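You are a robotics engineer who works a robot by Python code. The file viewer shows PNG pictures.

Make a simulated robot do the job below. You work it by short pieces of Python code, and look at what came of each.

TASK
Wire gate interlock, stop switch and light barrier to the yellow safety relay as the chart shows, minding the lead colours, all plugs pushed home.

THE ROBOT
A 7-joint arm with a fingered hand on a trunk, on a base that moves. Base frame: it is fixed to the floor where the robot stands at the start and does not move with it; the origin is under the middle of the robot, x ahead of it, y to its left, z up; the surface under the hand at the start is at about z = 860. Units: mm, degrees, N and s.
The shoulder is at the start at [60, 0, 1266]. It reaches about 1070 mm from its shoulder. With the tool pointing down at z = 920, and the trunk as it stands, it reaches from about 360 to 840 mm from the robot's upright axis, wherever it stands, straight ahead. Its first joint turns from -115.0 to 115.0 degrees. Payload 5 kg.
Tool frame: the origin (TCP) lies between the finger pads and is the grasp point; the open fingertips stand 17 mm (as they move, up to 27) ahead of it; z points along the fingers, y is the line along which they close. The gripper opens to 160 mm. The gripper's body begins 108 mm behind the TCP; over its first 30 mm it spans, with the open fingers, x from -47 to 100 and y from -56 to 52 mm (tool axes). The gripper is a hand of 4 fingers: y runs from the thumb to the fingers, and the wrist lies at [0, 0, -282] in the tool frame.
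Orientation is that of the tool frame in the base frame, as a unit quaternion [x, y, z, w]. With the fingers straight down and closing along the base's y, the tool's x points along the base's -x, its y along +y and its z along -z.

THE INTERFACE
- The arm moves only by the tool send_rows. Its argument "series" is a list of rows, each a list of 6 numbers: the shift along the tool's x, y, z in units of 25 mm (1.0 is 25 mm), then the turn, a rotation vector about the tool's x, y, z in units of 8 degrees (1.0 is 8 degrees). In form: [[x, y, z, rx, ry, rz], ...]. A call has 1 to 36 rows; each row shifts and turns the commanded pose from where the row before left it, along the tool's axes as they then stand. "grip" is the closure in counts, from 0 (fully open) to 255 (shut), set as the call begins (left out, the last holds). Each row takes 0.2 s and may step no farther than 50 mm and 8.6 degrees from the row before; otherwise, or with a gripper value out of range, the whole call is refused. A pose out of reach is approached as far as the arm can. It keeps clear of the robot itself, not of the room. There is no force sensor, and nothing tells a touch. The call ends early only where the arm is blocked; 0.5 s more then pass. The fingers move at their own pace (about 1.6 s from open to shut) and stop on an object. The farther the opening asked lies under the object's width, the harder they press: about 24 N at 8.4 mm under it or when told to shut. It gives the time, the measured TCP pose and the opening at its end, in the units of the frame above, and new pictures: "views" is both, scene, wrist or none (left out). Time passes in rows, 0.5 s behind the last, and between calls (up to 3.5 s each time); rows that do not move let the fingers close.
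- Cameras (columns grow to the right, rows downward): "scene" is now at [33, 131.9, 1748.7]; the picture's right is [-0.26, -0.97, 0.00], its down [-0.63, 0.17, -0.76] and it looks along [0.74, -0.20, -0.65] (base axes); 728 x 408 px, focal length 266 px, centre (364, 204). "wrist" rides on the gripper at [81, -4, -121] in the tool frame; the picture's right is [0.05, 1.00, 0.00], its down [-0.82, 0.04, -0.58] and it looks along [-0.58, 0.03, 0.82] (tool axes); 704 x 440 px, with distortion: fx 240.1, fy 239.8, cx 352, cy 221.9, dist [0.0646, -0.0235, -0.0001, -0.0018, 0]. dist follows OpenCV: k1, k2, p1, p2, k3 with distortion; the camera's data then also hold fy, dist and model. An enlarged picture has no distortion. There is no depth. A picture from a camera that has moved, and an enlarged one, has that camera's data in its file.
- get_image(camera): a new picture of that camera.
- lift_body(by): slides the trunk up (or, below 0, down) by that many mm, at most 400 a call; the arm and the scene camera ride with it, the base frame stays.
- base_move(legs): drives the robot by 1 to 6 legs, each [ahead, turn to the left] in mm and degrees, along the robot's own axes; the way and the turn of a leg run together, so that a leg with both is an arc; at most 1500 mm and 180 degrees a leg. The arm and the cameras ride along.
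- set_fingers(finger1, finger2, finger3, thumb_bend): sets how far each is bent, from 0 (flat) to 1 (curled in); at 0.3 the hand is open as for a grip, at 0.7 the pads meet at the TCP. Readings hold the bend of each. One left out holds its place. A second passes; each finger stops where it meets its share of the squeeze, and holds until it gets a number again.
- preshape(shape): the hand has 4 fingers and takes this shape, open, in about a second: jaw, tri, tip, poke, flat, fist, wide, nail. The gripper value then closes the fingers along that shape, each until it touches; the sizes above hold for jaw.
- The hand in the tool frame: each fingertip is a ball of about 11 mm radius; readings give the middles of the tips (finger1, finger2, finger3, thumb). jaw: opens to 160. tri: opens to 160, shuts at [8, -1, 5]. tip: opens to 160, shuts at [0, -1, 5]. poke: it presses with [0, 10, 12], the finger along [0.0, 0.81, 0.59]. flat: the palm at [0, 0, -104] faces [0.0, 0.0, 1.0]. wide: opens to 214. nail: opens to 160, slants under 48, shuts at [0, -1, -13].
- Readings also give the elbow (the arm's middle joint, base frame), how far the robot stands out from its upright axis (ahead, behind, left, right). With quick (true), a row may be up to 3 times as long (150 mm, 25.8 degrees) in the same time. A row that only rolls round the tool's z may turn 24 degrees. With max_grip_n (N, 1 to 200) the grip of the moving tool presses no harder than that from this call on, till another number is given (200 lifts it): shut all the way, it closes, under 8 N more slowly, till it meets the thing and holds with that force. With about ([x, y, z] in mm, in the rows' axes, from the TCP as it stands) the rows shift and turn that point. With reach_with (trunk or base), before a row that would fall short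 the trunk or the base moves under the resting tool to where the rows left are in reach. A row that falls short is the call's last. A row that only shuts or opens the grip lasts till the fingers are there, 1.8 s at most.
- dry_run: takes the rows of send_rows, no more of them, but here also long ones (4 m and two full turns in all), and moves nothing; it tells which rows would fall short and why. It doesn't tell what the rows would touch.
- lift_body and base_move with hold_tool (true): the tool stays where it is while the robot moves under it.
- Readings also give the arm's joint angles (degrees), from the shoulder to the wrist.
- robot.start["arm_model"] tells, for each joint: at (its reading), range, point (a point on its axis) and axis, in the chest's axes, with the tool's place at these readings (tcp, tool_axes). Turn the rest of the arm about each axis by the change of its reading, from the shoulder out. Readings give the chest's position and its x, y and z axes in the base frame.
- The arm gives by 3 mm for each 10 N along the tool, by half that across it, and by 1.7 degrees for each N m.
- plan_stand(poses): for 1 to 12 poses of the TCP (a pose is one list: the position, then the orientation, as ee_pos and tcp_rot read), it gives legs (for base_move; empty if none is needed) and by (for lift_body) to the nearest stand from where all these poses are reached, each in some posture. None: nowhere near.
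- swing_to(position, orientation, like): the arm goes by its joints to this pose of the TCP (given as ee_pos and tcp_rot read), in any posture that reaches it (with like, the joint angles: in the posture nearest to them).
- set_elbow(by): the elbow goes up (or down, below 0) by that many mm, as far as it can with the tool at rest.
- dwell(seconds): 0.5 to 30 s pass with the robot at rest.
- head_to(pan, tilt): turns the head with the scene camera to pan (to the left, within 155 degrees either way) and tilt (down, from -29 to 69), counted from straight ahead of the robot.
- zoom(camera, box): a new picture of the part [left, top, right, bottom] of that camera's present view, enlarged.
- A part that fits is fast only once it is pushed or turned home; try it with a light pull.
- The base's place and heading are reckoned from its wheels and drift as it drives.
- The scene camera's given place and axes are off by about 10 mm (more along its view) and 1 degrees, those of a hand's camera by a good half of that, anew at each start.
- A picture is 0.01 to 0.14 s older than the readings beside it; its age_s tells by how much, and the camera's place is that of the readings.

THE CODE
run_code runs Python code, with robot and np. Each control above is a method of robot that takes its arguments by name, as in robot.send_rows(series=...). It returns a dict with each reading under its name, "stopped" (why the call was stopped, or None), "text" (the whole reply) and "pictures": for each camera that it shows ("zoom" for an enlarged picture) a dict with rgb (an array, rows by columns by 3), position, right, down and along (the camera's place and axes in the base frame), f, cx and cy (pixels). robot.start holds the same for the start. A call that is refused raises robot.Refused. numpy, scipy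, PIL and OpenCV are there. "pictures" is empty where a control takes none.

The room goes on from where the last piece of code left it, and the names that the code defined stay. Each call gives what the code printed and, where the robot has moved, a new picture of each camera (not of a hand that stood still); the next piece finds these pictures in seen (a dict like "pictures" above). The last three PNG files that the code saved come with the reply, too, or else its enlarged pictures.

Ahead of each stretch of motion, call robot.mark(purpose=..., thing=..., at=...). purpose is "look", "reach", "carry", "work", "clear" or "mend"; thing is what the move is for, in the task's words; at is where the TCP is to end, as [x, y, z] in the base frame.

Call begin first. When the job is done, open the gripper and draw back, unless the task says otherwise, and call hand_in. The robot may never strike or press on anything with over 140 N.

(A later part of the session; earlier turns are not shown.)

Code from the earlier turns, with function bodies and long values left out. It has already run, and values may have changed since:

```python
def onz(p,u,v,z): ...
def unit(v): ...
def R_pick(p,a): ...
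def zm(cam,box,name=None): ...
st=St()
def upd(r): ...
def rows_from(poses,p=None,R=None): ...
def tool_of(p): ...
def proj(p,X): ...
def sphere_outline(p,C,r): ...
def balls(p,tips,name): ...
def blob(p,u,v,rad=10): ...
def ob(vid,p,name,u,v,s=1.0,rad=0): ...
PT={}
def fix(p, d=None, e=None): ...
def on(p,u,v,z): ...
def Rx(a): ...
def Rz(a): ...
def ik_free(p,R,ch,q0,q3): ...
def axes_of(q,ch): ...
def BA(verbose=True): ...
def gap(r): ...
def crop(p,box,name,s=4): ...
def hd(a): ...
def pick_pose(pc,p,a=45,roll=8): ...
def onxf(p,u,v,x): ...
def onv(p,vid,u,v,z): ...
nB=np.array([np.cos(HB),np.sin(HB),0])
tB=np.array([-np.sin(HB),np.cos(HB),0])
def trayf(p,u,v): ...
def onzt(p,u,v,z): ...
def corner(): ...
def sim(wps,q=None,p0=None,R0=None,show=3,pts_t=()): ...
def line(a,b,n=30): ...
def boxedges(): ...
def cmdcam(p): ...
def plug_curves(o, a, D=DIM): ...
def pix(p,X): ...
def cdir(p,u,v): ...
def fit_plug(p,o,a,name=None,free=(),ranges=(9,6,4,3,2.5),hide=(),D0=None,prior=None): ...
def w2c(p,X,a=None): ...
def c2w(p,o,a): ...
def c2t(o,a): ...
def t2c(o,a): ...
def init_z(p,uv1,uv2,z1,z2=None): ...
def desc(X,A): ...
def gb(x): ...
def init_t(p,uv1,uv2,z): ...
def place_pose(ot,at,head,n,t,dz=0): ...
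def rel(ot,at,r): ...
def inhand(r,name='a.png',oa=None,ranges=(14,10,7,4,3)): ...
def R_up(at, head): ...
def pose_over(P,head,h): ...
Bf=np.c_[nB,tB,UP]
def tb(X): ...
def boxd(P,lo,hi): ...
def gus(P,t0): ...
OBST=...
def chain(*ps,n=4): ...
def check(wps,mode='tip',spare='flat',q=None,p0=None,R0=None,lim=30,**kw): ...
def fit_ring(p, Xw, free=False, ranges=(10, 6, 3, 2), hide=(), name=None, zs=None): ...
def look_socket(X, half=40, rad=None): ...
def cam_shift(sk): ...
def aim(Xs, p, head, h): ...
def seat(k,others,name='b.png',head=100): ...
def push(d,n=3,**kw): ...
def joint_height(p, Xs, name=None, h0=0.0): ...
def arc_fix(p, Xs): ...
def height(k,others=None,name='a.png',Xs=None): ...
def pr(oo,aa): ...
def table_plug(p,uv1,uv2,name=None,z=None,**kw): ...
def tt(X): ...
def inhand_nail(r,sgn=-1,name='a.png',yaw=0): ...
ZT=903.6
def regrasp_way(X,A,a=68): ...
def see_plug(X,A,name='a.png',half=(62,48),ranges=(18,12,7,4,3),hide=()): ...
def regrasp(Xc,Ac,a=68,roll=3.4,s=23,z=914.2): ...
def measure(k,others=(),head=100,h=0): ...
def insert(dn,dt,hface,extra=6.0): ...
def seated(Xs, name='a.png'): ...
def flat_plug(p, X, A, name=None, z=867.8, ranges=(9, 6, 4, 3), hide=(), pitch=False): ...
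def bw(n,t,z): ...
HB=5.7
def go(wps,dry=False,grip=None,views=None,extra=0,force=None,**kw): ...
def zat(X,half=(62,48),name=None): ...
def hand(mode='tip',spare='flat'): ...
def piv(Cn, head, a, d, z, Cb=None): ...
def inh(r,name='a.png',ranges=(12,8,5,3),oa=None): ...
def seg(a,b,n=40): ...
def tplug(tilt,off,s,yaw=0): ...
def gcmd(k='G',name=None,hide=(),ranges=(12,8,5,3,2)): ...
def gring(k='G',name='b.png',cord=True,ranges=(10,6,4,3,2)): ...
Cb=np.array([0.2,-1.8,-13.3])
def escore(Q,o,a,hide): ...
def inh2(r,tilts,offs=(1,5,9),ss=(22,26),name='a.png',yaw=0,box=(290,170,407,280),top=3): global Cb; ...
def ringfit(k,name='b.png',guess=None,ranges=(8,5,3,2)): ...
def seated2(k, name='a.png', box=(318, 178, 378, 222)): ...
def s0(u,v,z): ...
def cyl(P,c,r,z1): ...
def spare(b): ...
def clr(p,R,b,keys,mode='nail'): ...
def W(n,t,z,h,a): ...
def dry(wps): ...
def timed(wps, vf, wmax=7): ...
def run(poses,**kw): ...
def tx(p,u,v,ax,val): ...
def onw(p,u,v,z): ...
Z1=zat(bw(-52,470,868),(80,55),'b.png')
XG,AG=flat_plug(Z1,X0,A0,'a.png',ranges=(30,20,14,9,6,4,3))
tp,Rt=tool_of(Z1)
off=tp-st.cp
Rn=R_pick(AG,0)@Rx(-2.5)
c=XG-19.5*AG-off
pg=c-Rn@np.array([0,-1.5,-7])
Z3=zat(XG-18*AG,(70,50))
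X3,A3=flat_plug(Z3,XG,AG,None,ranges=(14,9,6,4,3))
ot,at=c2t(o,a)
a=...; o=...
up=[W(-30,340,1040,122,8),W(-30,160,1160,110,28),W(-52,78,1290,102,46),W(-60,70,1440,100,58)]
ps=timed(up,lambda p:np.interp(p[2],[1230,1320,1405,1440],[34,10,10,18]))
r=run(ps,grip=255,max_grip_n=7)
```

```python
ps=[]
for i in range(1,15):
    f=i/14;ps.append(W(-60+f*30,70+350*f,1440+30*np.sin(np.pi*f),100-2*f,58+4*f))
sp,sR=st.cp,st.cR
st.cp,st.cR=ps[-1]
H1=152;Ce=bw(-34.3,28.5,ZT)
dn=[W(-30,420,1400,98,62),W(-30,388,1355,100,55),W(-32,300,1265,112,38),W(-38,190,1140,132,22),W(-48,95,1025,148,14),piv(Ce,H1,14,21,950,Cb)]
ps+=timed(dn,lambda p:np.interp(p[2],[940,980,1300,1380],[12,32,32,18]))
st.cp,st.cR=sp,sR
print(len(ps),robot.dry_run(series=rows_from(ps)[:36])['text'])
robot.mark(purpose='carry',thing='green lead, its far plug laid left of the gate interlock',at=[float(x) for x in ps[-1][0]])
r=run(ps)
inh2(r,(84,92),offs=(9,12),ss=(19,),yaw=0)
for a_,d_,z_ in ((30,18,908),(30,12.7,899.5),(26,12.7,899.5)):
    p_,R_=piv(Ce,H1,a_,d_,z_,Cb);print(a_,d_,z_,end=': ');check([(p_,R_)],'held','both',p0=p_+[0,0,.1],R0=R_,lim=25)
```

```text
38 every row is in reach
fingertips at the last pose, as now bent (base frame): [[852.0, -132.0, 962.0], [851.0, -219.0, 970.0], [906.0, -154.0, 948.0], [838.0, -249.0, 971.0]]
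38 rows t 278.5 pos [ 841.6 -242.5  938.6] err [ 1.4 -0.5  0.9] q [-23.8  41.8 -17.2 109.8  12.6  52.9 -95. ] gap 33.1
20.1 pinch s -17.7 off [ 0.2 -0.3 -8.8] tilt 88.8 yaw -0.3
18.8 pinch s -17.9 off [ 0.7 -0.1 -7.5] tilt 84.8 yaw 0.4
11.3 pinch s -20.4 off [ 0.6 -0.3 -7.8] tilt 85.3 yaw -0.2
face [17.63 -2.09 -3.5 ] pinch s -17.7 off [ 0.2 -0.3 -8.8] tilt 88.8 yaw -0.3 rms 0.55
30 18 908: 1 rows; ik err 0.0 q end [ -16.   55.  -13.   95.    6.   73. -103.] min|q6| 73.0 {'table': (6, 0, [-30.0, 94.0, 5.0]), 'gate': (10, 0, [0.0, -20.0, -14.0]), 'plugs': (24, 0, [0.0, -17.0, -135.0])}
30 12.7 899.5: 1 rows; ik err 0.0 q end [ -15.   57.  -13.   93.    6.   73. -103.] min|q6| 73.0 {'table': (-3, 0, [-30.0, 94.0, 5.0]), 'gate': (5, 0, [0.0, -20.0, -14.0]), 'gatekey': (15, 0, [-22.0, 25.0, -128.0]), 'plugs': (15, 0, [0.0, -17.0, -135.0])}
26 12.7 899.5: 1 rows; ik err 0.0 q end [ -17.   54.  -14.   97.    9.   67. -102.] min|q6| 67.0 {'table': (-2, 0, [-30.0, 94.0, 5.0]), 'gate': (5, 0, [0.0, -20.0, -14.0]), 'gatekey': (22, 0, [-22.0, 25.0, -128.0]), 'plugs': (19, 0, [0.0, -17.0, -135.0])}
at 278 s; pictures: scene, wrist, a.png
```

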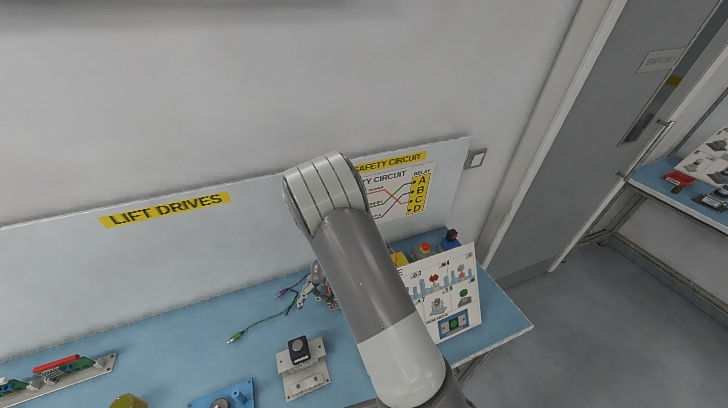

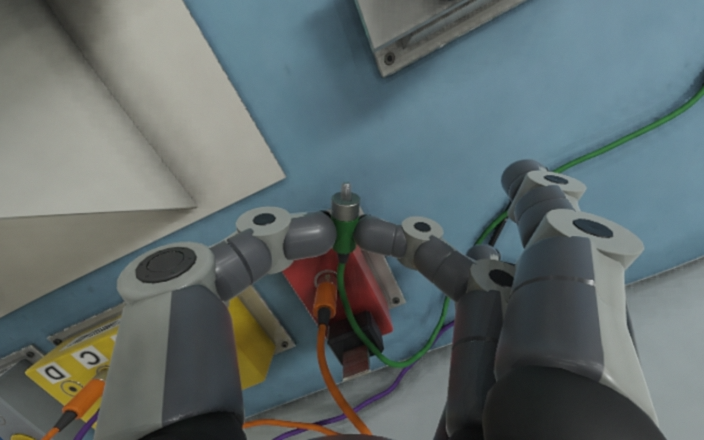

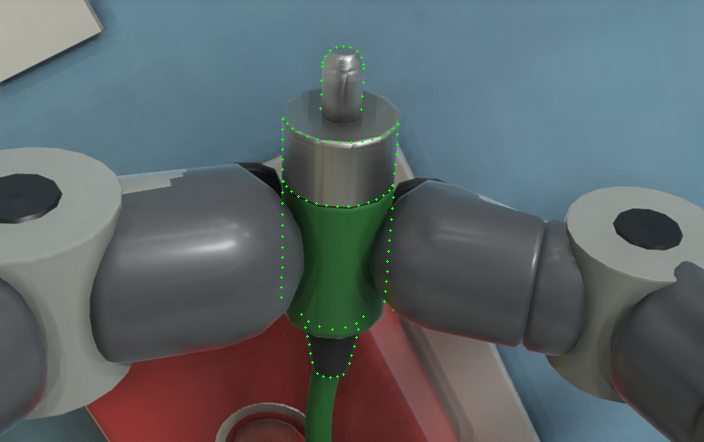

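```python
def piv(Cn,head,a,d,z,Cb=None,roll=0):
    R=R_pick(hd(head+HB),a)@Rx(-roll);P=Cn+d*hd(head+HB);P[2]=z
    return P-R@Cb,R
wps=[piv(Ce,H1,15,19.5,926,Cb,1),piv(Ce,H1,17,19,915,Cb,2),piv(Ce,H1,23,19.2,910,Cb,2.5),piv(Ce,H1,28,18.5,905,Cb,2.5)]
check(wps,'held','both',lim=25)
robot.mark(purpose='work',thing='green plug, stood up in the pinch against the gate box corner',at=[float(x) for x in wps[-1][0]])
ps=timed(wps,lambda p:np.interp(p[2],[895,912,925],[3.5,6,12]),wmax=3)
r=run(ps)
inh2(r,(28,38,50),offs=(4,8),ss=(20,25),yaw=0)
```

```text
5 rows; ik err 0.0 q end [ -15.   54.  -12.   97.   10.   68. -104.] min|q6| 52.0 {'table': (7, 4, [-30.0, 94.0, 5.0]), 'gate': (11, 4, [0.0, -20.0, -14.0]), 'plugs': (22, 4, [0.0, -17.0, -135.0])}
9 rows t 280.6 pos [ 842.3 -239.   894.5] err [1.9 2.6 0.7] q [ -14.8   53.8  -12.2   97.5   10.    68.2 -103.7] gap 32.3
18.6 pinch s -24.5 off [ 6.  -0.6 -3.5] tilt 29.7 yaw -5.6
18.5 pinch s -24.3 off [ 5.4 -0.6 -2.9] tilt 27.9 yaw -5.4
17.6 pinch s -26.8 off [10.6 -0.7 -7. ] tilt 33.1 yaw -4.8
face [ 6.04 -3.7  11.64] pinch s -24.4 off [ 5.8 -0.6 -3.3] tilt 29.5 yaw -5.6 rms 0.54
at 281 s; pictures: scene, wrist, a.png
```

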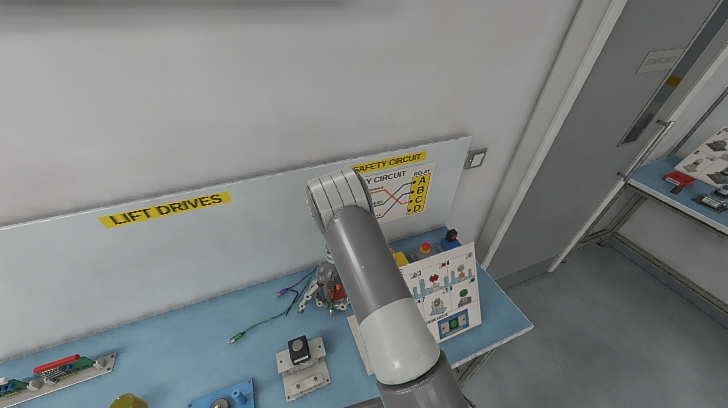

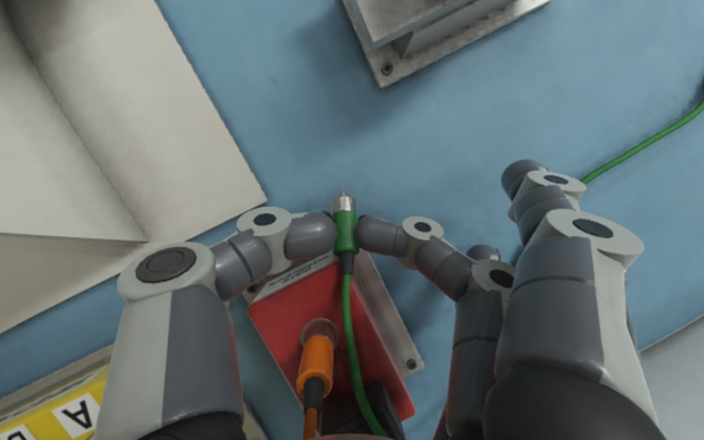

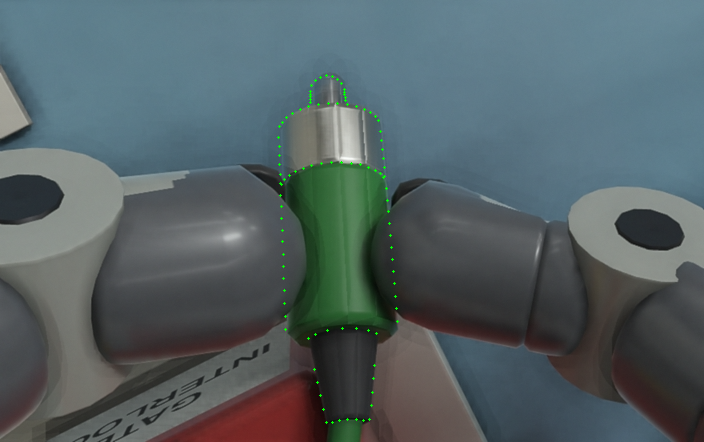

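```python
r=push(-3.4*hd(H1+HB)+[0,0,-1.2],2)
r=robot.send_rows(series=[[0.]*6],grip=255,max_grip_n=22);upd(r);print(r['time_s'],st.p,(st.p-st.cp).round(1),r['fingertips'],gap(r))
inh2(r,(15,22,28),offs=(2,6),ss=(22,26),yaw=-5)
```

```text
t 282.0 None pos [ 843.6 -239.9  892.1] err [ 0.1  3.  -0.5] tips [0.2, 14.2, -11.6] [-0.5, -18.0, -14.1] 32.3 [0.26, 0.73, 0.27, 0.58]
282.9 [ 843.7 -240.2  891.9] [ 0.2  2.7 -0.7] [[30.5, 98.0, 2.5], [0.2, 14.2, -11.6], [-29.5, 97.4, 3.1], [0.0, -17.0, -14.1]] 31.3
18.6 pinch s -25.5 off [ 7.  -0.7 -3.7] tilt 27.1 yaw -5.8
18.6 pinch s -25.5 off [ 6.9 -0.7 -3.6] tilt 27.1 yaw -5.8
18.3 pinch s -25.2 off [ 6.4 -0.6 -3.2] tilt 26.0 yaw -5.8
face [ 4.75 -3.29 13.28] pinch s -25.4 off [ 6.9 -0.7 -3.6] tilt 27.1 yaw -5.8 rms 0.68
at 283 s; pictures: scene, wrist, a.png
```

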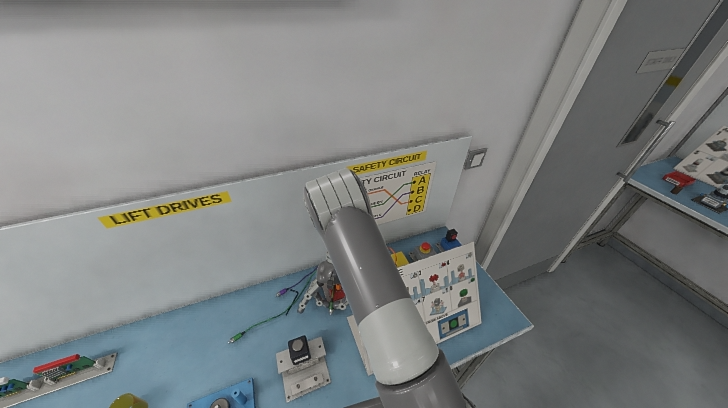

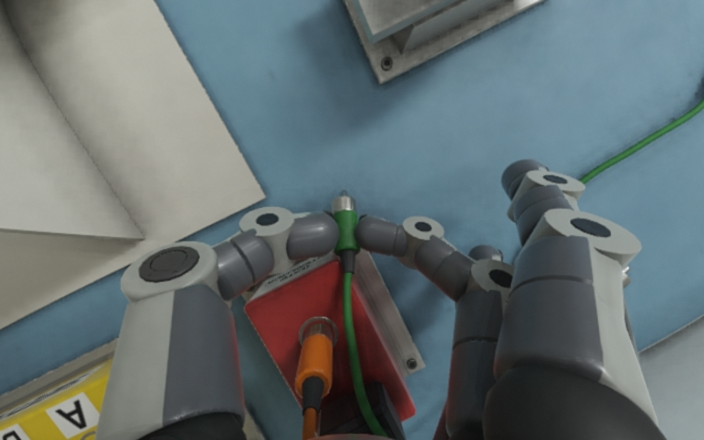

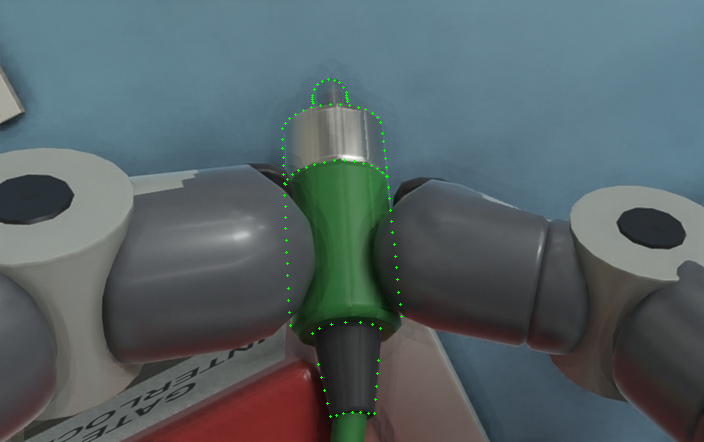

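```python
robot.mark(purpose='carry',thing='green plug, to relay socket A',at=[float(x) for x in PT['A']+[0,0,40]])
r=go([(st.cp+8*hd(H1+HB)+[0,0,10],st.cR),(st.cp+12*hd(H1+HB)+[0,0,60],R_pick(hd(146+HB),12))],vmax=18,wmax=5)
inh2(r,(24,32,45,60),offs=(3,7,11),ss=(22,26),yaw=-5)
```

```text
t 285.0 pos [ 835.6 -239.7  951.9] err [ 3.2 -1.3 -0.7] rot err [0.1  0.17 0.  ] q [-25.9  38.6 -19.1 113.3  14.9  50.6 -89.9] 
 bend [0.28, 0.74, 0.28, 0.59] tips [[29.7, 92.2, 4.5], [0.1, 12.7, -12.1], [-30.2, 93.6, 4.2], [0.0, -18.3, -12.6]] gap 31.0 elbow [652.4, -240.7, 1540.5]
17.4 pinch s -24.0 off [ 6.1  0.4 -3.3] tilt 29.2 yaw -3.6
17.4 pinch s -24.0 off [ 6.1  0.4 -3.4] tilt 29.2 yaw -3.6
17.3 pinch s -24.0 off [ 6.   0.4 -3.4] tilt 29.4 yaw -3.6
face [ 5.66 -4.75 11.97] pinch s -24.0 off [ 6.1  0.4 -3.4] tilt 29.2 yaw -3.6 rms 1.24
at 285 s; pictures: scene, wrist, a.png
```

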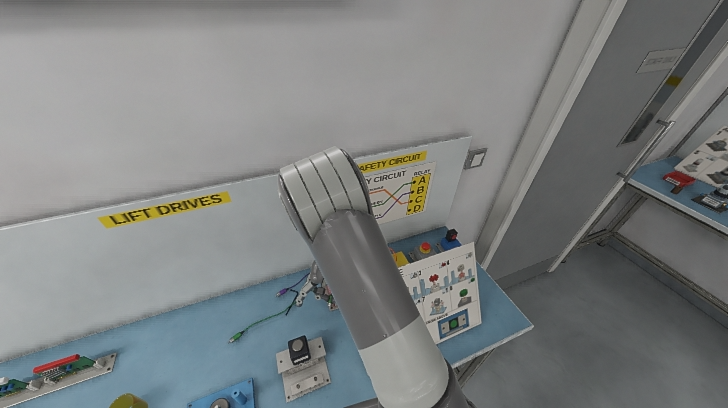

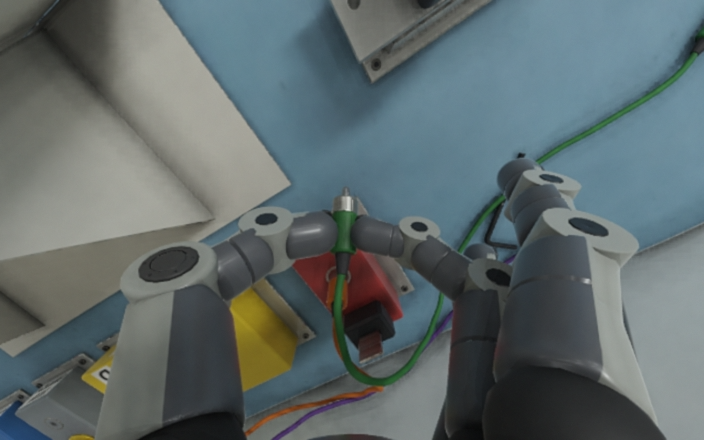

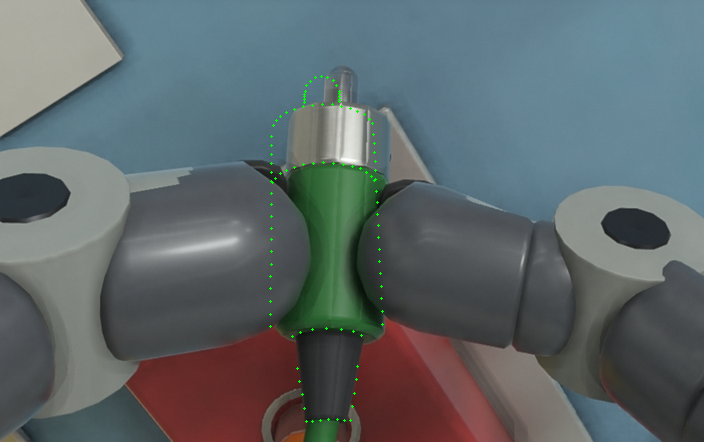

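```python
inh2(r,(30,36,42),offs=(4,7,10),ss=(22,25),yaw=2)
```

```text
23.9 pinch s -24.2 off [ 7.1 -0.6 -5.1] tilt 35.6 yaw 0.0
23.9 pinch s -24.2 off [ 7.1 -0.6 -5.1] tilt 35.6 yaw 0.0
23.9 pinch s -24.1 off [ 7.1 -0.6 -5.1] tilt 35.6 yaw 0.0
face [ 7.02 -2.24 12.4 ] pinch s -24.2 off [ 7.2 -0.5 -5.2] tilt 35.8 yaw 0.0 rms 0.5
at 285 s; pictures: a.png
```

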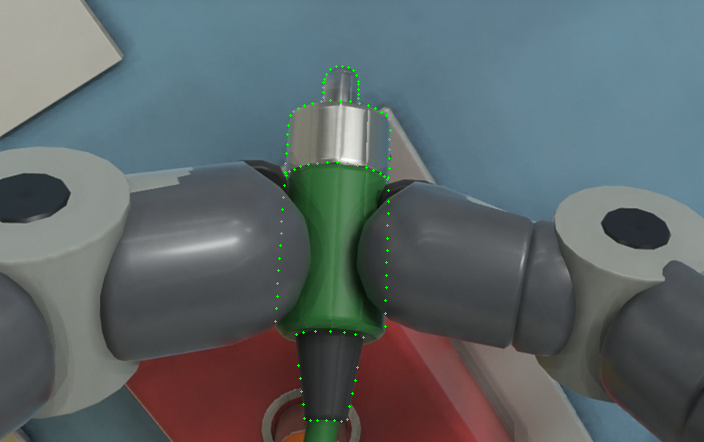

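```python
inh(r,ranges=(8,5,3))
for h_ in (95,105,115,125):
    p4,R4=pose_over(PT['A'],h_+HB,-2);print(h_,end=': ');check([(p4,R4)],'held','both',p0=p4+[0,0,.1],R0=R4,lim=25)
for tl_ in (45,55,66):
    ot_,at_=tplug(tl_,10,22)
    for h_ in (105,115,125):
        R4=R_up(at_,h_+HB);p4=PT['A']+[0,0,-2]-R4@ot_;print(tl_,h_,end=': ');check([(p4,R4)],'held','both',p0=p4+[0,0,.1],R0=R4,lim=20)
```

```text
face [ 6.93 -2.22 12.52] pinch s -24.2 off [ 7.2 -0.6 -5.2] tilt 35.6 yaw 0.0 rms 0.47
95: 1 rows; ik err 0.0 q end [-58.  71. -58. 111.  32.  34. -34.] min|q6| 34.0 {'panel': (24, 0, [-30.0, 124.0, -14.0]), 'table': (22, 0, [30.0, 94.0, 5.0]), 'relay': (7, 0, [30.0, 90.0, -12.0]), 'plugs': (-5, 0, [85.0, -4.0, -122.0])}
105: 1 rows; ik err 0.0 q end [-58.  67. -55. 116.  38.  23. -43.] min|q6| 23.0 {'table': (22, 0, [30.0, 94.0, 5.0]), 'gatehead': (24, 0, [30.0, 84.0, -66.0]), 'relay': (9, 0, [30.0, 94.0, 5.0]), 'gatekey': (22, 0, [30.0, 71.0, -79.0]), 'plugs': (12, 0, [85.0, -4.0, -122.0])}
115: 1 rows; ik err 0.0 q end [-54.  60. -49. 121.  44.   9. -54.] min|q6| 9.0 {'board': (6, 0, 'arm'), 'table': (22, 0, [30.0, 94.0, 5.0]), 'gate': (15, 0, [30.0, 114.0, -28.0]), 'gatehead': (12, 0, [30.0, 101.0, -45.0]), 'relay': (10, 0, [0.0, -20.0, -14.0]), 'gatekey': (13, 0, [30.0, 84.0, -66.0])}
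125: 1 rows; ik err 0.0 q end [-44.  52. -38. 125.  44.  -7. -62.] min|q6| 7.0 {'board': (-18, 0, 'arm'), 'table': (22, 0, [30.0, 94.0, 5.0]), 'gate': (0, 0, [30.0, 119.0, -21.0]), 'gatehead': (0, 0, [30.0, 109.0, -35.0]), 'relay': (10, 0, [0.0, -20.0, -14.0]), 'gatekey': (7, 0, [30.0, 92.0, -56.0]), 'plugs': (18, 0, [30.0, 71.0, -79.0])}
45 105: 1 rows; ik err 0.0 q end [-67.  78. -60. 115.  39.  25. -36.] min|q6| 25.0 {'table': (18, 0, [30.0, 94.0, 5.0]), 'gate': (15, 0, [85.0, -4.0, -122.0]), 'gatehead': (14, 0, [30.0, 84.0, -66.0]), 'relay': (7, 0, [0.0, -36.0, -17.0]), 'gatekey': (13, 0, [30.0, 58.0, -92.0]), 'plugs': (10, 0, [85.0, -4.0, -122.0])}
45 115: 1 rows; ik err 0.0 q end [-64.  71. -54. 121.  49.   8. -48.] min|q6| 8.0 {'board': (8, 0, 'arm'), 'table': (18, 0, [30.0, 94.0, 5.0]), 'gate': (9, 0, [30.0, 109.0, -35.0]), 'gatehead': (5, 0, [30.0, 92.0, -56.0]), 'relay': (7, 0, [0.0, -36.0, -17.0]), 'gatekey': (8, 0, [30.0, 84.0, -66.0]), 'plugs': (11, 0, [30.0, 45.0, -105.0])}
45 125: 1 rows; ik err 0.0 q end [-53.  60. -42. 127.  52. -14. -56.] min|q6| 14.0 {'board': (-23, 0, 'arm'), 'table': (18, 0, [30.0, 94.0, 5.0]), 'gate': (-5, 0, [30.0, 119.0, -21.0]), 'gatehead': (-3, 0, [30.0, 92.0, -56.0]), 'relay': (7, 0, [0.0, -36.0, -17.0]), 'gatekey': (4, 0, [30.0, 92.0, -56.0]), 'plugs': (7, 0, [30.0, 58.0, -92.0])}
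55 105: 1 rows; ik err 0.1 q end [-72.  86. -60. 113.  25.  26. -16.] min|q6| 26.0 {'table': (17, 0, [30.0, 94.0, 5.0]), 'gate': (-9, 0, [85.0, -4.0, -122.0]), 'gatehead': (5, 0, [30.0, 71.0, -79.0]), 'relay': (6, 0, [30.0, 92.0, -3.0]), 'gatekey': (8, 0, [30.0, 58.0, -92.0]), 'plugs': (-6, 0, [22.0, 25.0, -128.0])}
55 115: 1 rows; ik err 0.0 q end [-75.  86. -59. 120.  50.  13. -38.] min|q6| 13.0 {'table': (17, 0, [30.0, 94.0, 5.0]), 'gate': (4, 0, [30.0, 101.0, -45.0]), 'gatehead': (-1, 0, [30.0, 84.0, -66.0]), 'relay': (7, 0, [0.0, -36.0, -17.0]), 'gatekey': (7, 0, [30.0, 84.0, -66.0]), 'plugs': (-2, 0, [30.0, 45.0, -105.0])}
55 125: 1 rows; ik err 0.0 q end [-64.  71. -47. 126.  61. -15. -50.] min|q6| 15.0 {'board': (1, 0, 'arm'), 'gusset': (15, 0, [0.0, -17.0, -135.0]), 'table': (17, 0, [30.0, 94.0, 5.0]), 'gate': (-7, 0, [30.0, 114.0, -28.0]), 'gatehead': (-5, 0, [30.0, 92.0, -56.0]), 'relay': (7, 0, [0.0, -36.0, -17.0]), 'gatekey': (4, 0, [30.0, 92.0, -56.0]), 'plugs': (1, 0, [30.0, 58.0, -92.0])}
66 105: 1 rows; ik err 0.0 q end [-77.  95. -61. 110.  12.  31.   0.] min|q6| 31.0 {'table': (8, 0, [85.0, -4.0, -122.0]), 'gate': (-19, 0, [85.0, -4.0, -122.0]), 'gatehead': (-7, 0, [30.0, 58.0, -92.0]), 'relay': (4, 0, [30.0, 92.0, -3.0]), 'gatekey': (6, 0, [30.0, 58.0, -92.0]), 'plugs': (-28, 0, [22.0, 25.0, -128.0])}
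66 115: 1 rows; ik err 0.0 q end [-84. 102. -63. 117.  43.  21. -23.] min|q6| 21.0 {'table': (8, 0, [85.0, -4.0, -122.0]), 'gate': (-2, 0, [30.0, 92.0, -56.0]), 'gatehead': (-5, 0, [30.0, 71.0, -79.0]), 'relay': (6, 0, [0.0, -36.0, -17.0]), 'gatekey': (7, 0, [30.0, 84.0, -66.0]), 'plugs': (-7, 0, [22.0, 25.0, -128.0])}
66 125: 1 rows; ik err 0.0 q end [-81.  93. -55. 124.  67.  -3. -42.] min|q6| 3.0 {'gusset': (12, 0, [0.0, -17.0, -135.0]), 'table': (8, 0, [85.0, -4.0, -122.0]), 'gate': (-8, 0, [30.0, 109.0, -35.0]), 'gatehead': (-5, 0, [30.0, 84.0, -66.0]), 'relay': (6, 0, [0.0, -36.0, -17.0]), 'gatekey': (6, 0, [30.0, 92.0, -56.0]), 'plugs': (0, 0, [30.0, 58.0, -92.0])}
at 285 s; pictures: a.png
```

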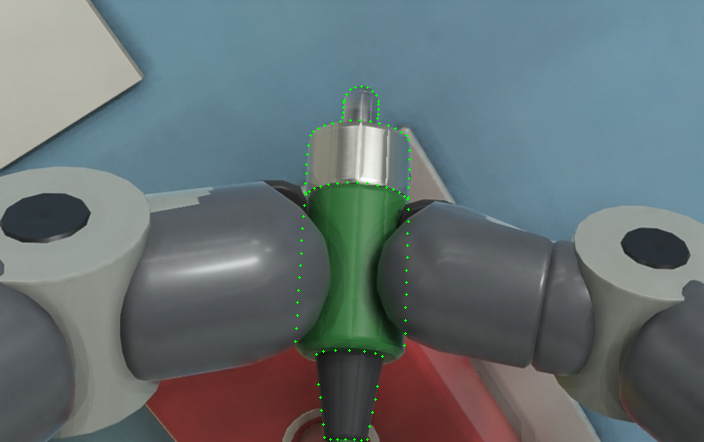

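```python
HA=107+HB
p4,R4=pose_over(PT['A'],HA,26)
wps=[W(-50,35,1012,125,0),W(-38,-40,1030,108,-6),(p4+[0,0,62]-22*nB,R_pick(hd(HA),-22)),(p4+[0,0,22]-4*nB,R4),(p4,R4)]
check(wps,'held','bent',lim=35)
go(wps,dry=True);print(gb(p4))
```

```text
13 rows; ik err 0.0 q end [-55.  59. -51. 118.  18.  19. -29.] min|q6| 19.0 {'board': (20, 5, [0.0, -51.0, -88.0]), 'gusset': (22, 6, [0.0, -68.0, -48.0]), 'relay': (16, 12, [30.0, 94.0, 5.0]), 'plugs': (31, 12, [0.0, -20.0, -14.0])}
13 every row is in reach
fingertips at the last pose, as now bent (base frame): [[993.0, -354.0, 922.0], [924.0, -398.0, 953.0], [1012.0, -399.0, 957.0], [896.0, -409.0, 954.0]]
[   1.7 -131.6  943.5]
at 285 s; pictures: scene, wrist
```

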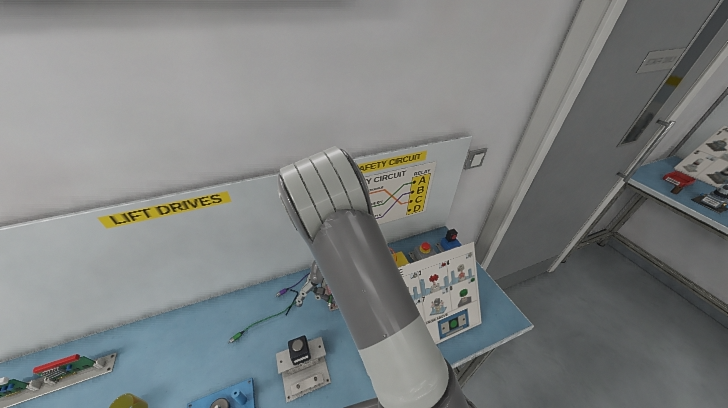

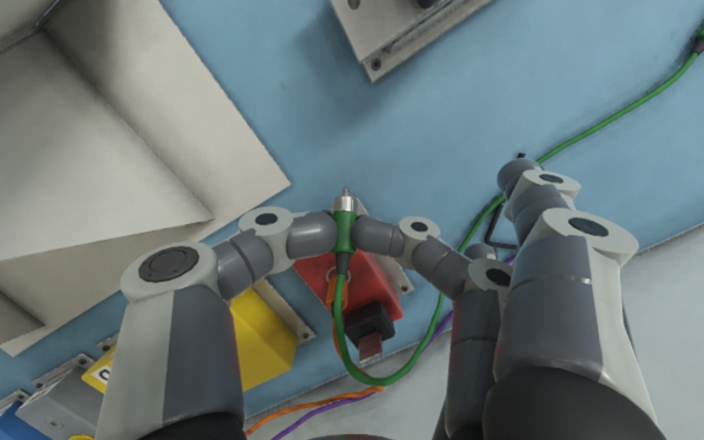

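```python
wps[2]=(p4+[0,0,58]-16*nB,R_pick(hd(HA),-24))
r=go(wps,vmax=25,wmax=5.5)
inh2(r,(28,36,46,58),offs=(5,9),ss=(22,25),yaw=0)
S_=robot.get_image(camera='scene')['pictures']['scene'];u,v=proj(S_,bw(0,60,880))[0]
Zs=zm('scene',[u-85,v-50,u+85,v+45],'b.png')
```

```text
t 288.9 pos [ 914.4 -410.2  943.5] err [ 0.9 -0.8 -0. ] rot err [0.25 0.08 0.17] q [-54.4  57.9 -50.6 118.2  16.2  18.2 -27. ] 
 bend [0.28, 0.74, 0.28, 0.59] tips [[29.7, 92.2, 4.5], [-0.4, 11.9, -10.9], [-30.2, 93.6, 4.2], [0.1, -16.4, -13.3]] gap 28.4 elbow [630.8, -86.3, 1449.6]
23.7 pinch s -24.8 off [ 7.8 -0.2 -6. ] tilt 37.6 yaw -0.8
23.7 pinch s -24.8 off [ 7.8 -0.2 -6. ] tilt 37.5 yaw -0.8
23.7 pinch s -24.7 off [ 7.8 -0.2 -6. ] tilt 37.6 yaw -0.8
face [ 7.13 -2.39 13.5 ] pinch s -24.8 off [ 7.8 -0.2 -6. ] tilt 37.5 yaw -0.8 rms 0.39
at 290 s; pictures: scene, wrist, a.png, b.png
```

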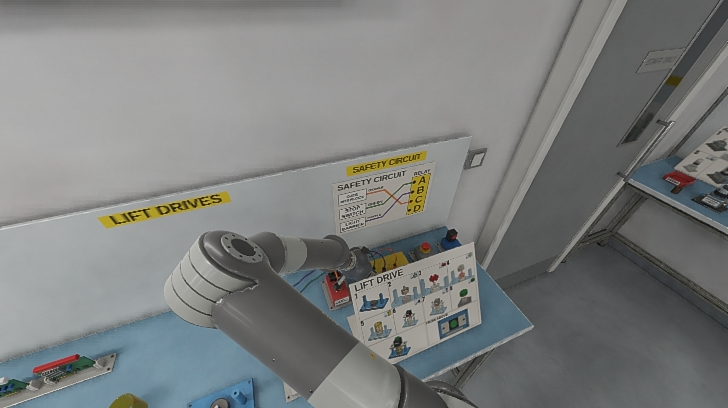

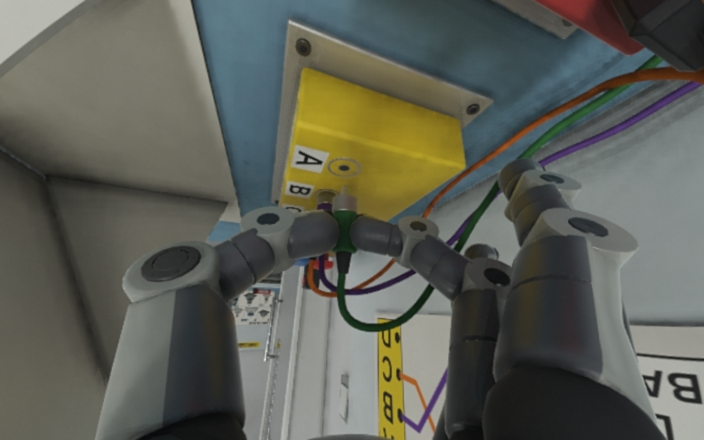

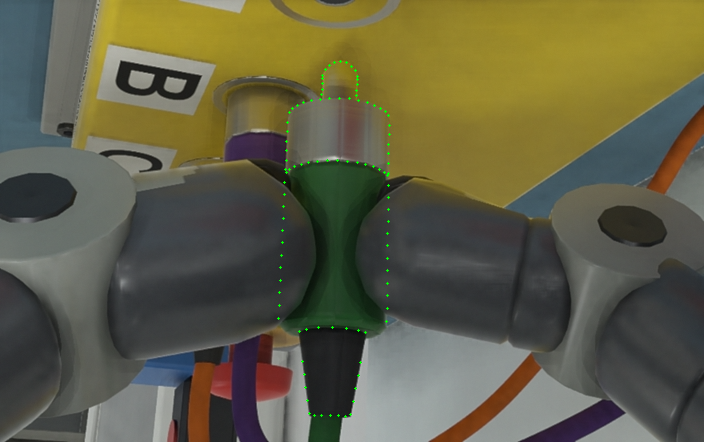

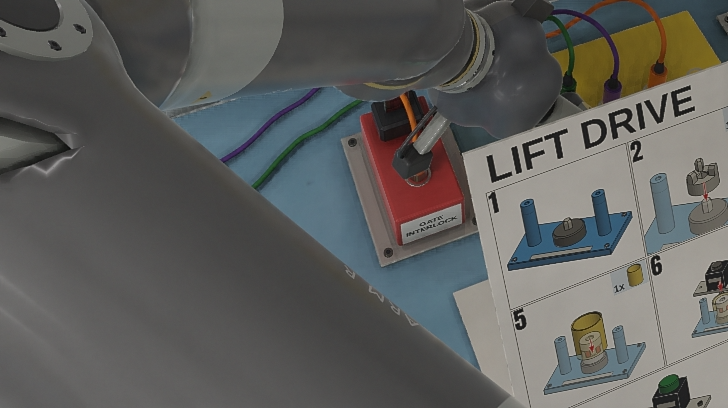

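```python
st.dsh=np.zeros(3)
Wp=robot.get_image(camera='wrist')['pictures']['wrist'];X0=onw(Wp,344,168,ZT);st.dsh=X0-PT['A'];print(st.dsh.round(1))
Xs,p=ringfit('A',ranges=(12,8,5,3,2))
pn,Rn=aim(Xs,p,HA,13.5)
if np.linalg.norm((pn-st.cp)[:2])<7:
    robot.mark(purpose='work',thing='green plug into relay socket A',at=[float(x) for x in pn-[0,0,13.5]])
    r=go([(pn,Rn)],vmax=6,wmax=2)
    inh(r,ranges=(8,5,3))
    Xs,p=ringfit('A',guess=None,ranges=(12,8,5,3,2))
    pn,Rn=aim(Xs,p,HA,0)
    u,v=proj(S_,PT['B']+[0,0,25])[0];Zs=zm('scene',[u-26,v-16,u+26,v+13],'c.png')
```

```text
[-1.  -2.7  0.3]
by ring [-1.01 -2.63  0.44]
pin-socket (n,t,z) [ 1.28  1.32 16.2 ] lean (n,t) deg [-1.5  1.8]
t 291.2 pos [ 913.7 -411.   932.3] err [ 2.  -0.8 -1.7] rot err [ 0.44  0.02 -0.11] q [-56.1  60.3 -50.7 119.1  18.   15.1 -24.3] 
 bend [0.27, 0.74, 0.27, 0.59] tips [[29.9, 94.1, 5.1], [-0.4, 11.9, -10.9], [-29.8, 93.8, 5.1], [0.1, -16.4, -13.3]] gap 28.4 elbow [627.9, -75.2, 1432.6]
face [ 7.27 -2.37 13.47] pinch s -24.7 off [ 7.9 -0.2 -6.2] tilt 38.2 yaw -0.8 rms 0.42
by ring [-1.12 -1.76  1.07]
pin-socket (n,t,z) [0.26 0.87 6.72] lean (n,t) deg [-0.   0.9]
at 291 s; pictures: scene, wrist, a.png, b.png, c.png
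```

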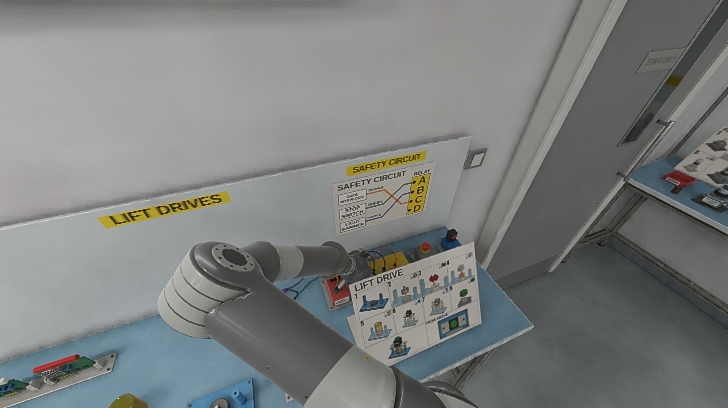

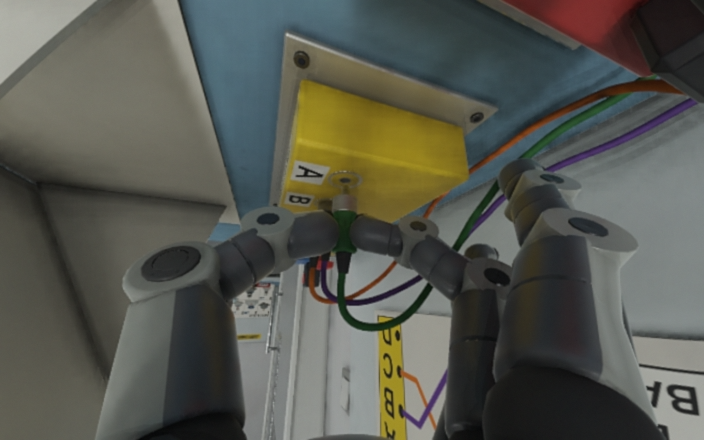

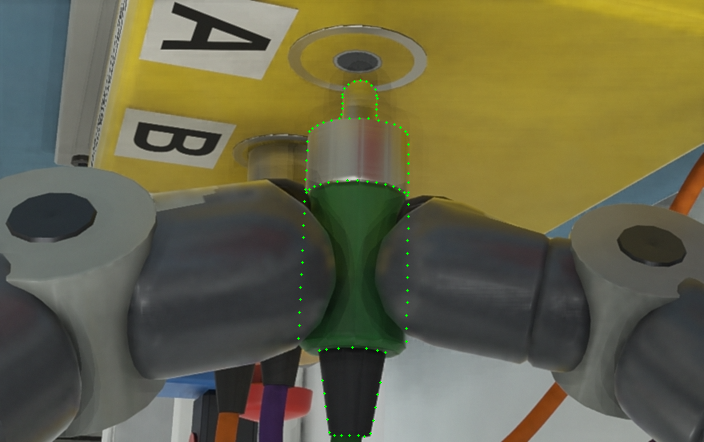

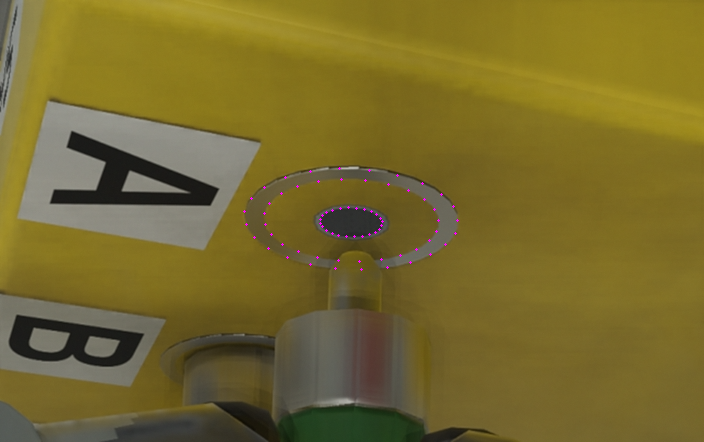

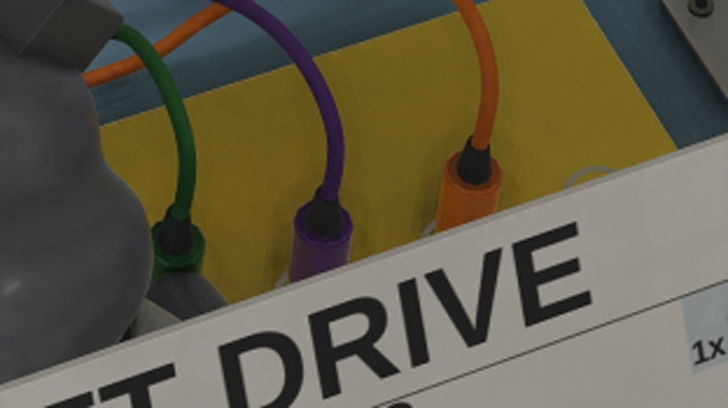

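```python
eB=onz(Zs,323,223,903.3+33.2)-PT['B'];eC=onz(Zs,471,171,903.3+33.2)-PT['C'];eA=onz(Zs,178,243,903.3+13.5+32.75)-PT['A']
print((eB@Bf).round(1),(eC@Bf).round(1),(eA@Bf).round(1));dd=(eA-(eB+eC)/2)@Bf
v_=unit((PT['A']-Zs['position'])*[1,1,0])@Bf;dd=dd-v_*(dd[0]-0.26)/v_[0];print('rear by scene',dd.round(2))
dt=np.clip((0.87+(dd[1]+0.6))/2,-0.5,2.0);print(dt)
r=insert(-0.26,-dt,13.5,extra=6.5)
seated2('A',box=(315,175,375,219))
```

```text
[ 1.1 12.4 33.2] [ 1.2 13.1 33.2] [ 1.3 10.  46.2]
rear by scene [ 0.26 -2.77 13.04]
-0.5
t 293.2 None pos [ 913.1 -409.   917.2] err [1.7 0.8 3.2] tips [-0.4, 11.9, -10.9] [0.1, -16.4, -13.3] 28.4 [0.26, 0.74, 0.27, 0.59]
shift [-1.8 -4.9  0. ] edge [(0.6, 23), (0.95, 24), (5.75, 16)] joint [(4.35, 101)]
at 293 s; pictures: scene, wrist, a.png
```

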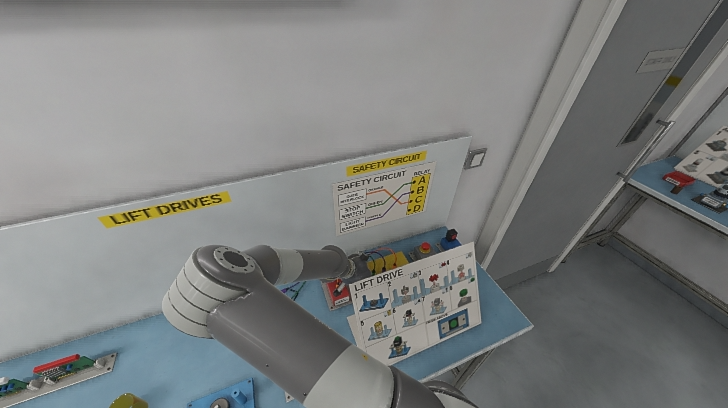

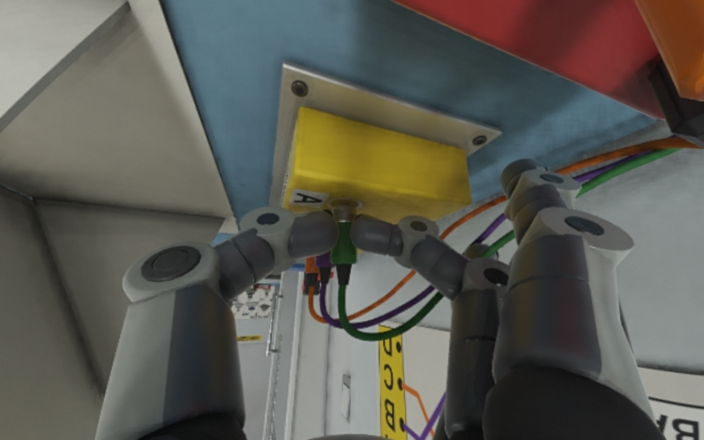

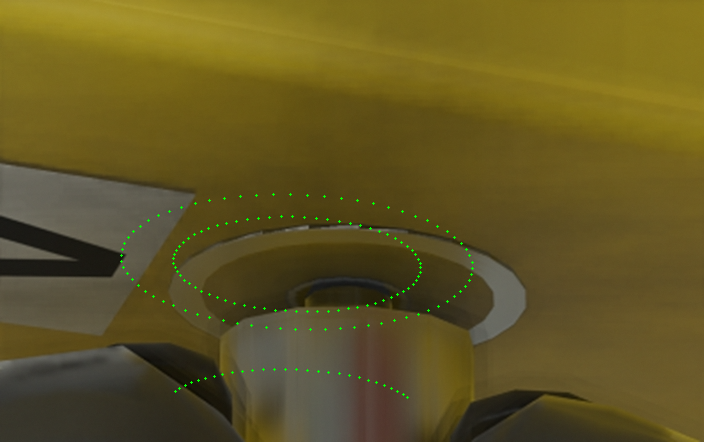

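```python
inh2(r,(34,40),offs=(7,10),ss=(14,17),yaw=0,box=(285,180,402,290))
Wp=robot.get_image(camera='wrist')['pictures']['wrist'];p=zm('wrist',[315,185,375,229]);tp,Rt=tool_of(p)
X0=on(p,350,199,ZT);hide=[(348,y,128) for y in (330,400)]
Xg=fit_ring(p,X0,name='b.png',hide=hide,ranges=(10,6,4,3));face=tp+Rt@st.ot
print('face-socket',((face-Xg)@Bf).round(1),'axis',np.degrees((Rt@st.at)@Bf)[:2].round(1),'Cb-socket',((tp+Rt@Cb-Xg)@Bf).round(1),'A by command',((st.cp+st.cR@Rt.T@(Xg-tp)-PT['A'])@Bf).round(1))
u,v=proj(S_,PT['B']+[0,0,45])[0];Zs=zm('scene',[u-30,v-20,u+26,v+15],'c.png')
```

```text
22.7 pinch s -18.0 off [ 9.3 -0.2 -8.1] tilt 40.9 yaw -1.9
22.5 pinch s -17.9 off [ 9.2 -0.2 -8.2] tilt 41.6 yaw -1.8
22.5 pinch s -17.9 off [ 9.2 -0.2 -8.2] tilt 41.6 yaw -1.8
face [ 2.54 -2.58  9.45] pinch s -17.9 off [ 9.2 -0.2 -8.2] tilt 41.6 yaw -1.8 rms 0.37
face-socket [-0.2  0.5  3.1] axis [-1.9  3.6] Cb-socket [-3.6 10.9 21.8] A by command [-1.5 -2.7 -1.5]
at 293 s; pictures: a.png, b.png, c.png
```

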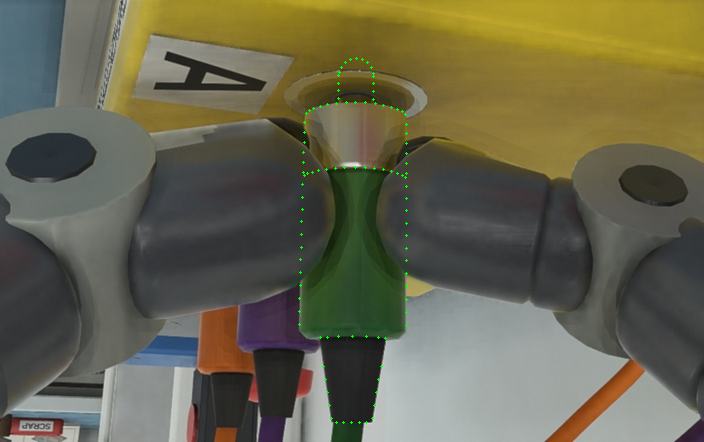

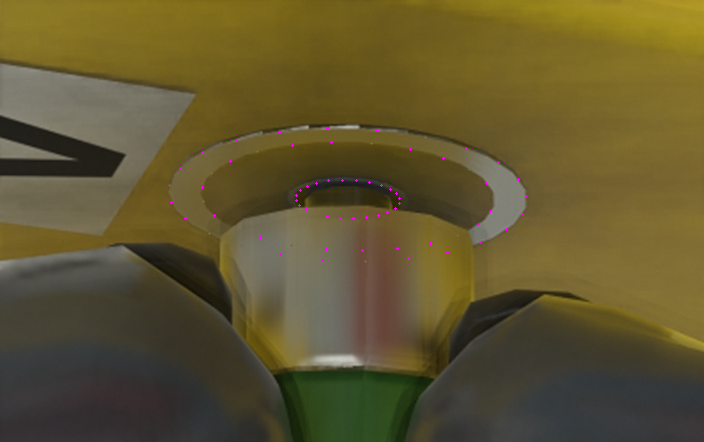

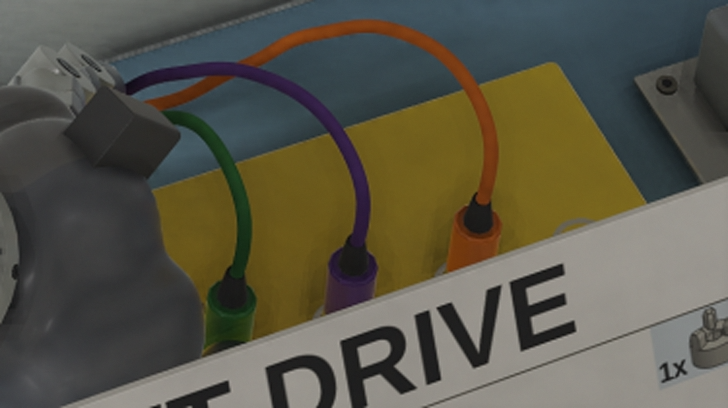

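```python
c0=st.cp.copy();dv=3.4*nB-10.2*tB
poses=[(c0+[0,0,4.5],st.cR),(c0+[0,0,7]+0.45*dv,st.cR),(c0+[0,0,9.3]+dv,st.cR)]
robot.mark(purpose='mend',thing='green plug in socket A, gripped anew',at=[float(x) for x in poses[-1][0]])
r=robot.send_rows(series=rows_from(poses),grip=228);upd(r);st.cp=poses[-1][0];print(r['time_s'],gap(r),(st.p-st.cp).round(1))
r=robot.send_rows(series=[[0.]*6],grip=255,max_grip_n=200);upd(r);print(r['time_s'],r['fingertips'],gap(r),(st.p-st.cp).round(1))
inh2(r,(30,38,46),offs=(-2,2,6),ss=(22,26),yaw=0)
```

```text
294.4 42.5 [1.8 0.2 0.1]
295.7 [[29.5, 112.9, -5.8], [-0.2, 13.1, -13.3], [-30.3, 112.3, -3.9], [-0.2, -18.7, -14.3]] 31.8 [ 1.7  0.4 -0.2]
23.2 pinch s -25.6 off [ 1.7 -0.6 -1.4] tilt 38.2 yaw -2.9
23.2 pinch s -25.7 off [ 1.7 -0.6 -1.4] tilt 38.4 yaw -2.9
23.2 pinch s -25.7 off [ 1.7 -0.6 -1.4] tilt 38.4 yaw -2.9
face [14.06 -3.51  7.71] pinch s -25.7 off [ 1.8 -0.6 -1.5] tilt 38.8 yaw -2.9 rms 0.4
at 296 s; pictures: scene, wrist, a.png
```

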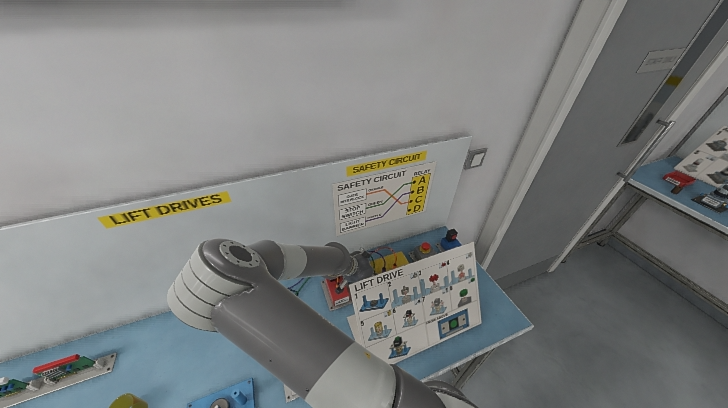

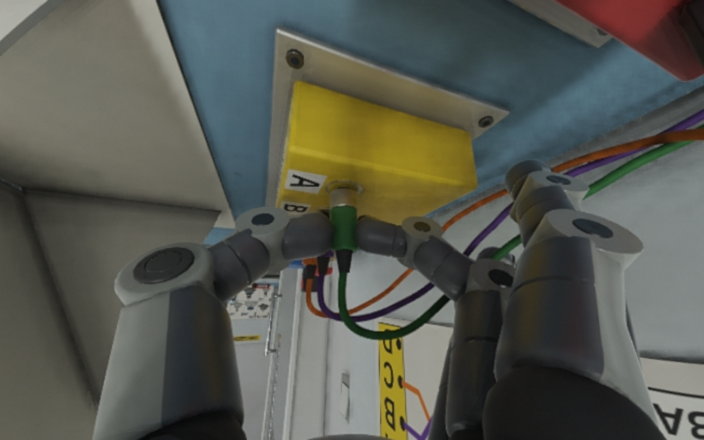

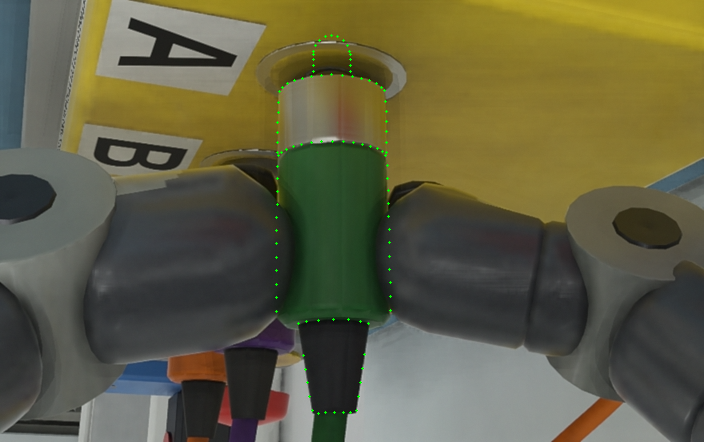

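```python
robot.mark(purpose='work',thing='green plug into relay socket A',at=[float(x) for x in st.cp-[0,0,3]])
r=push([0,0,-10],4)
inh(r,'b.png',ranges=(10,6,4,3))
seated2('A',box=(315,172,375,216))
```

```text
t 297.5 None pos [ 916.4 -418.4  918. ] err [0.6 1.2 4.7] tips [-0.2, 13.1, -13.3] [-0.8, -18.7, -15.3] 31.9 [0.27, 0.74, 0.19, 0.57]
face [13.57 -3.28  6.83] pinch s -25.3 off [ 1.6 -0.8 -1.4] tilt 38.5 yaw -2.9 rms 0.51
shift [-0.3  0.7  0. ] edge [(-0.6, 39), (0.55, 63)] joint [(0.55, 102), (5.7, 70)]
at 298 s; pictures: scene, wrist, b.png, a.png
```

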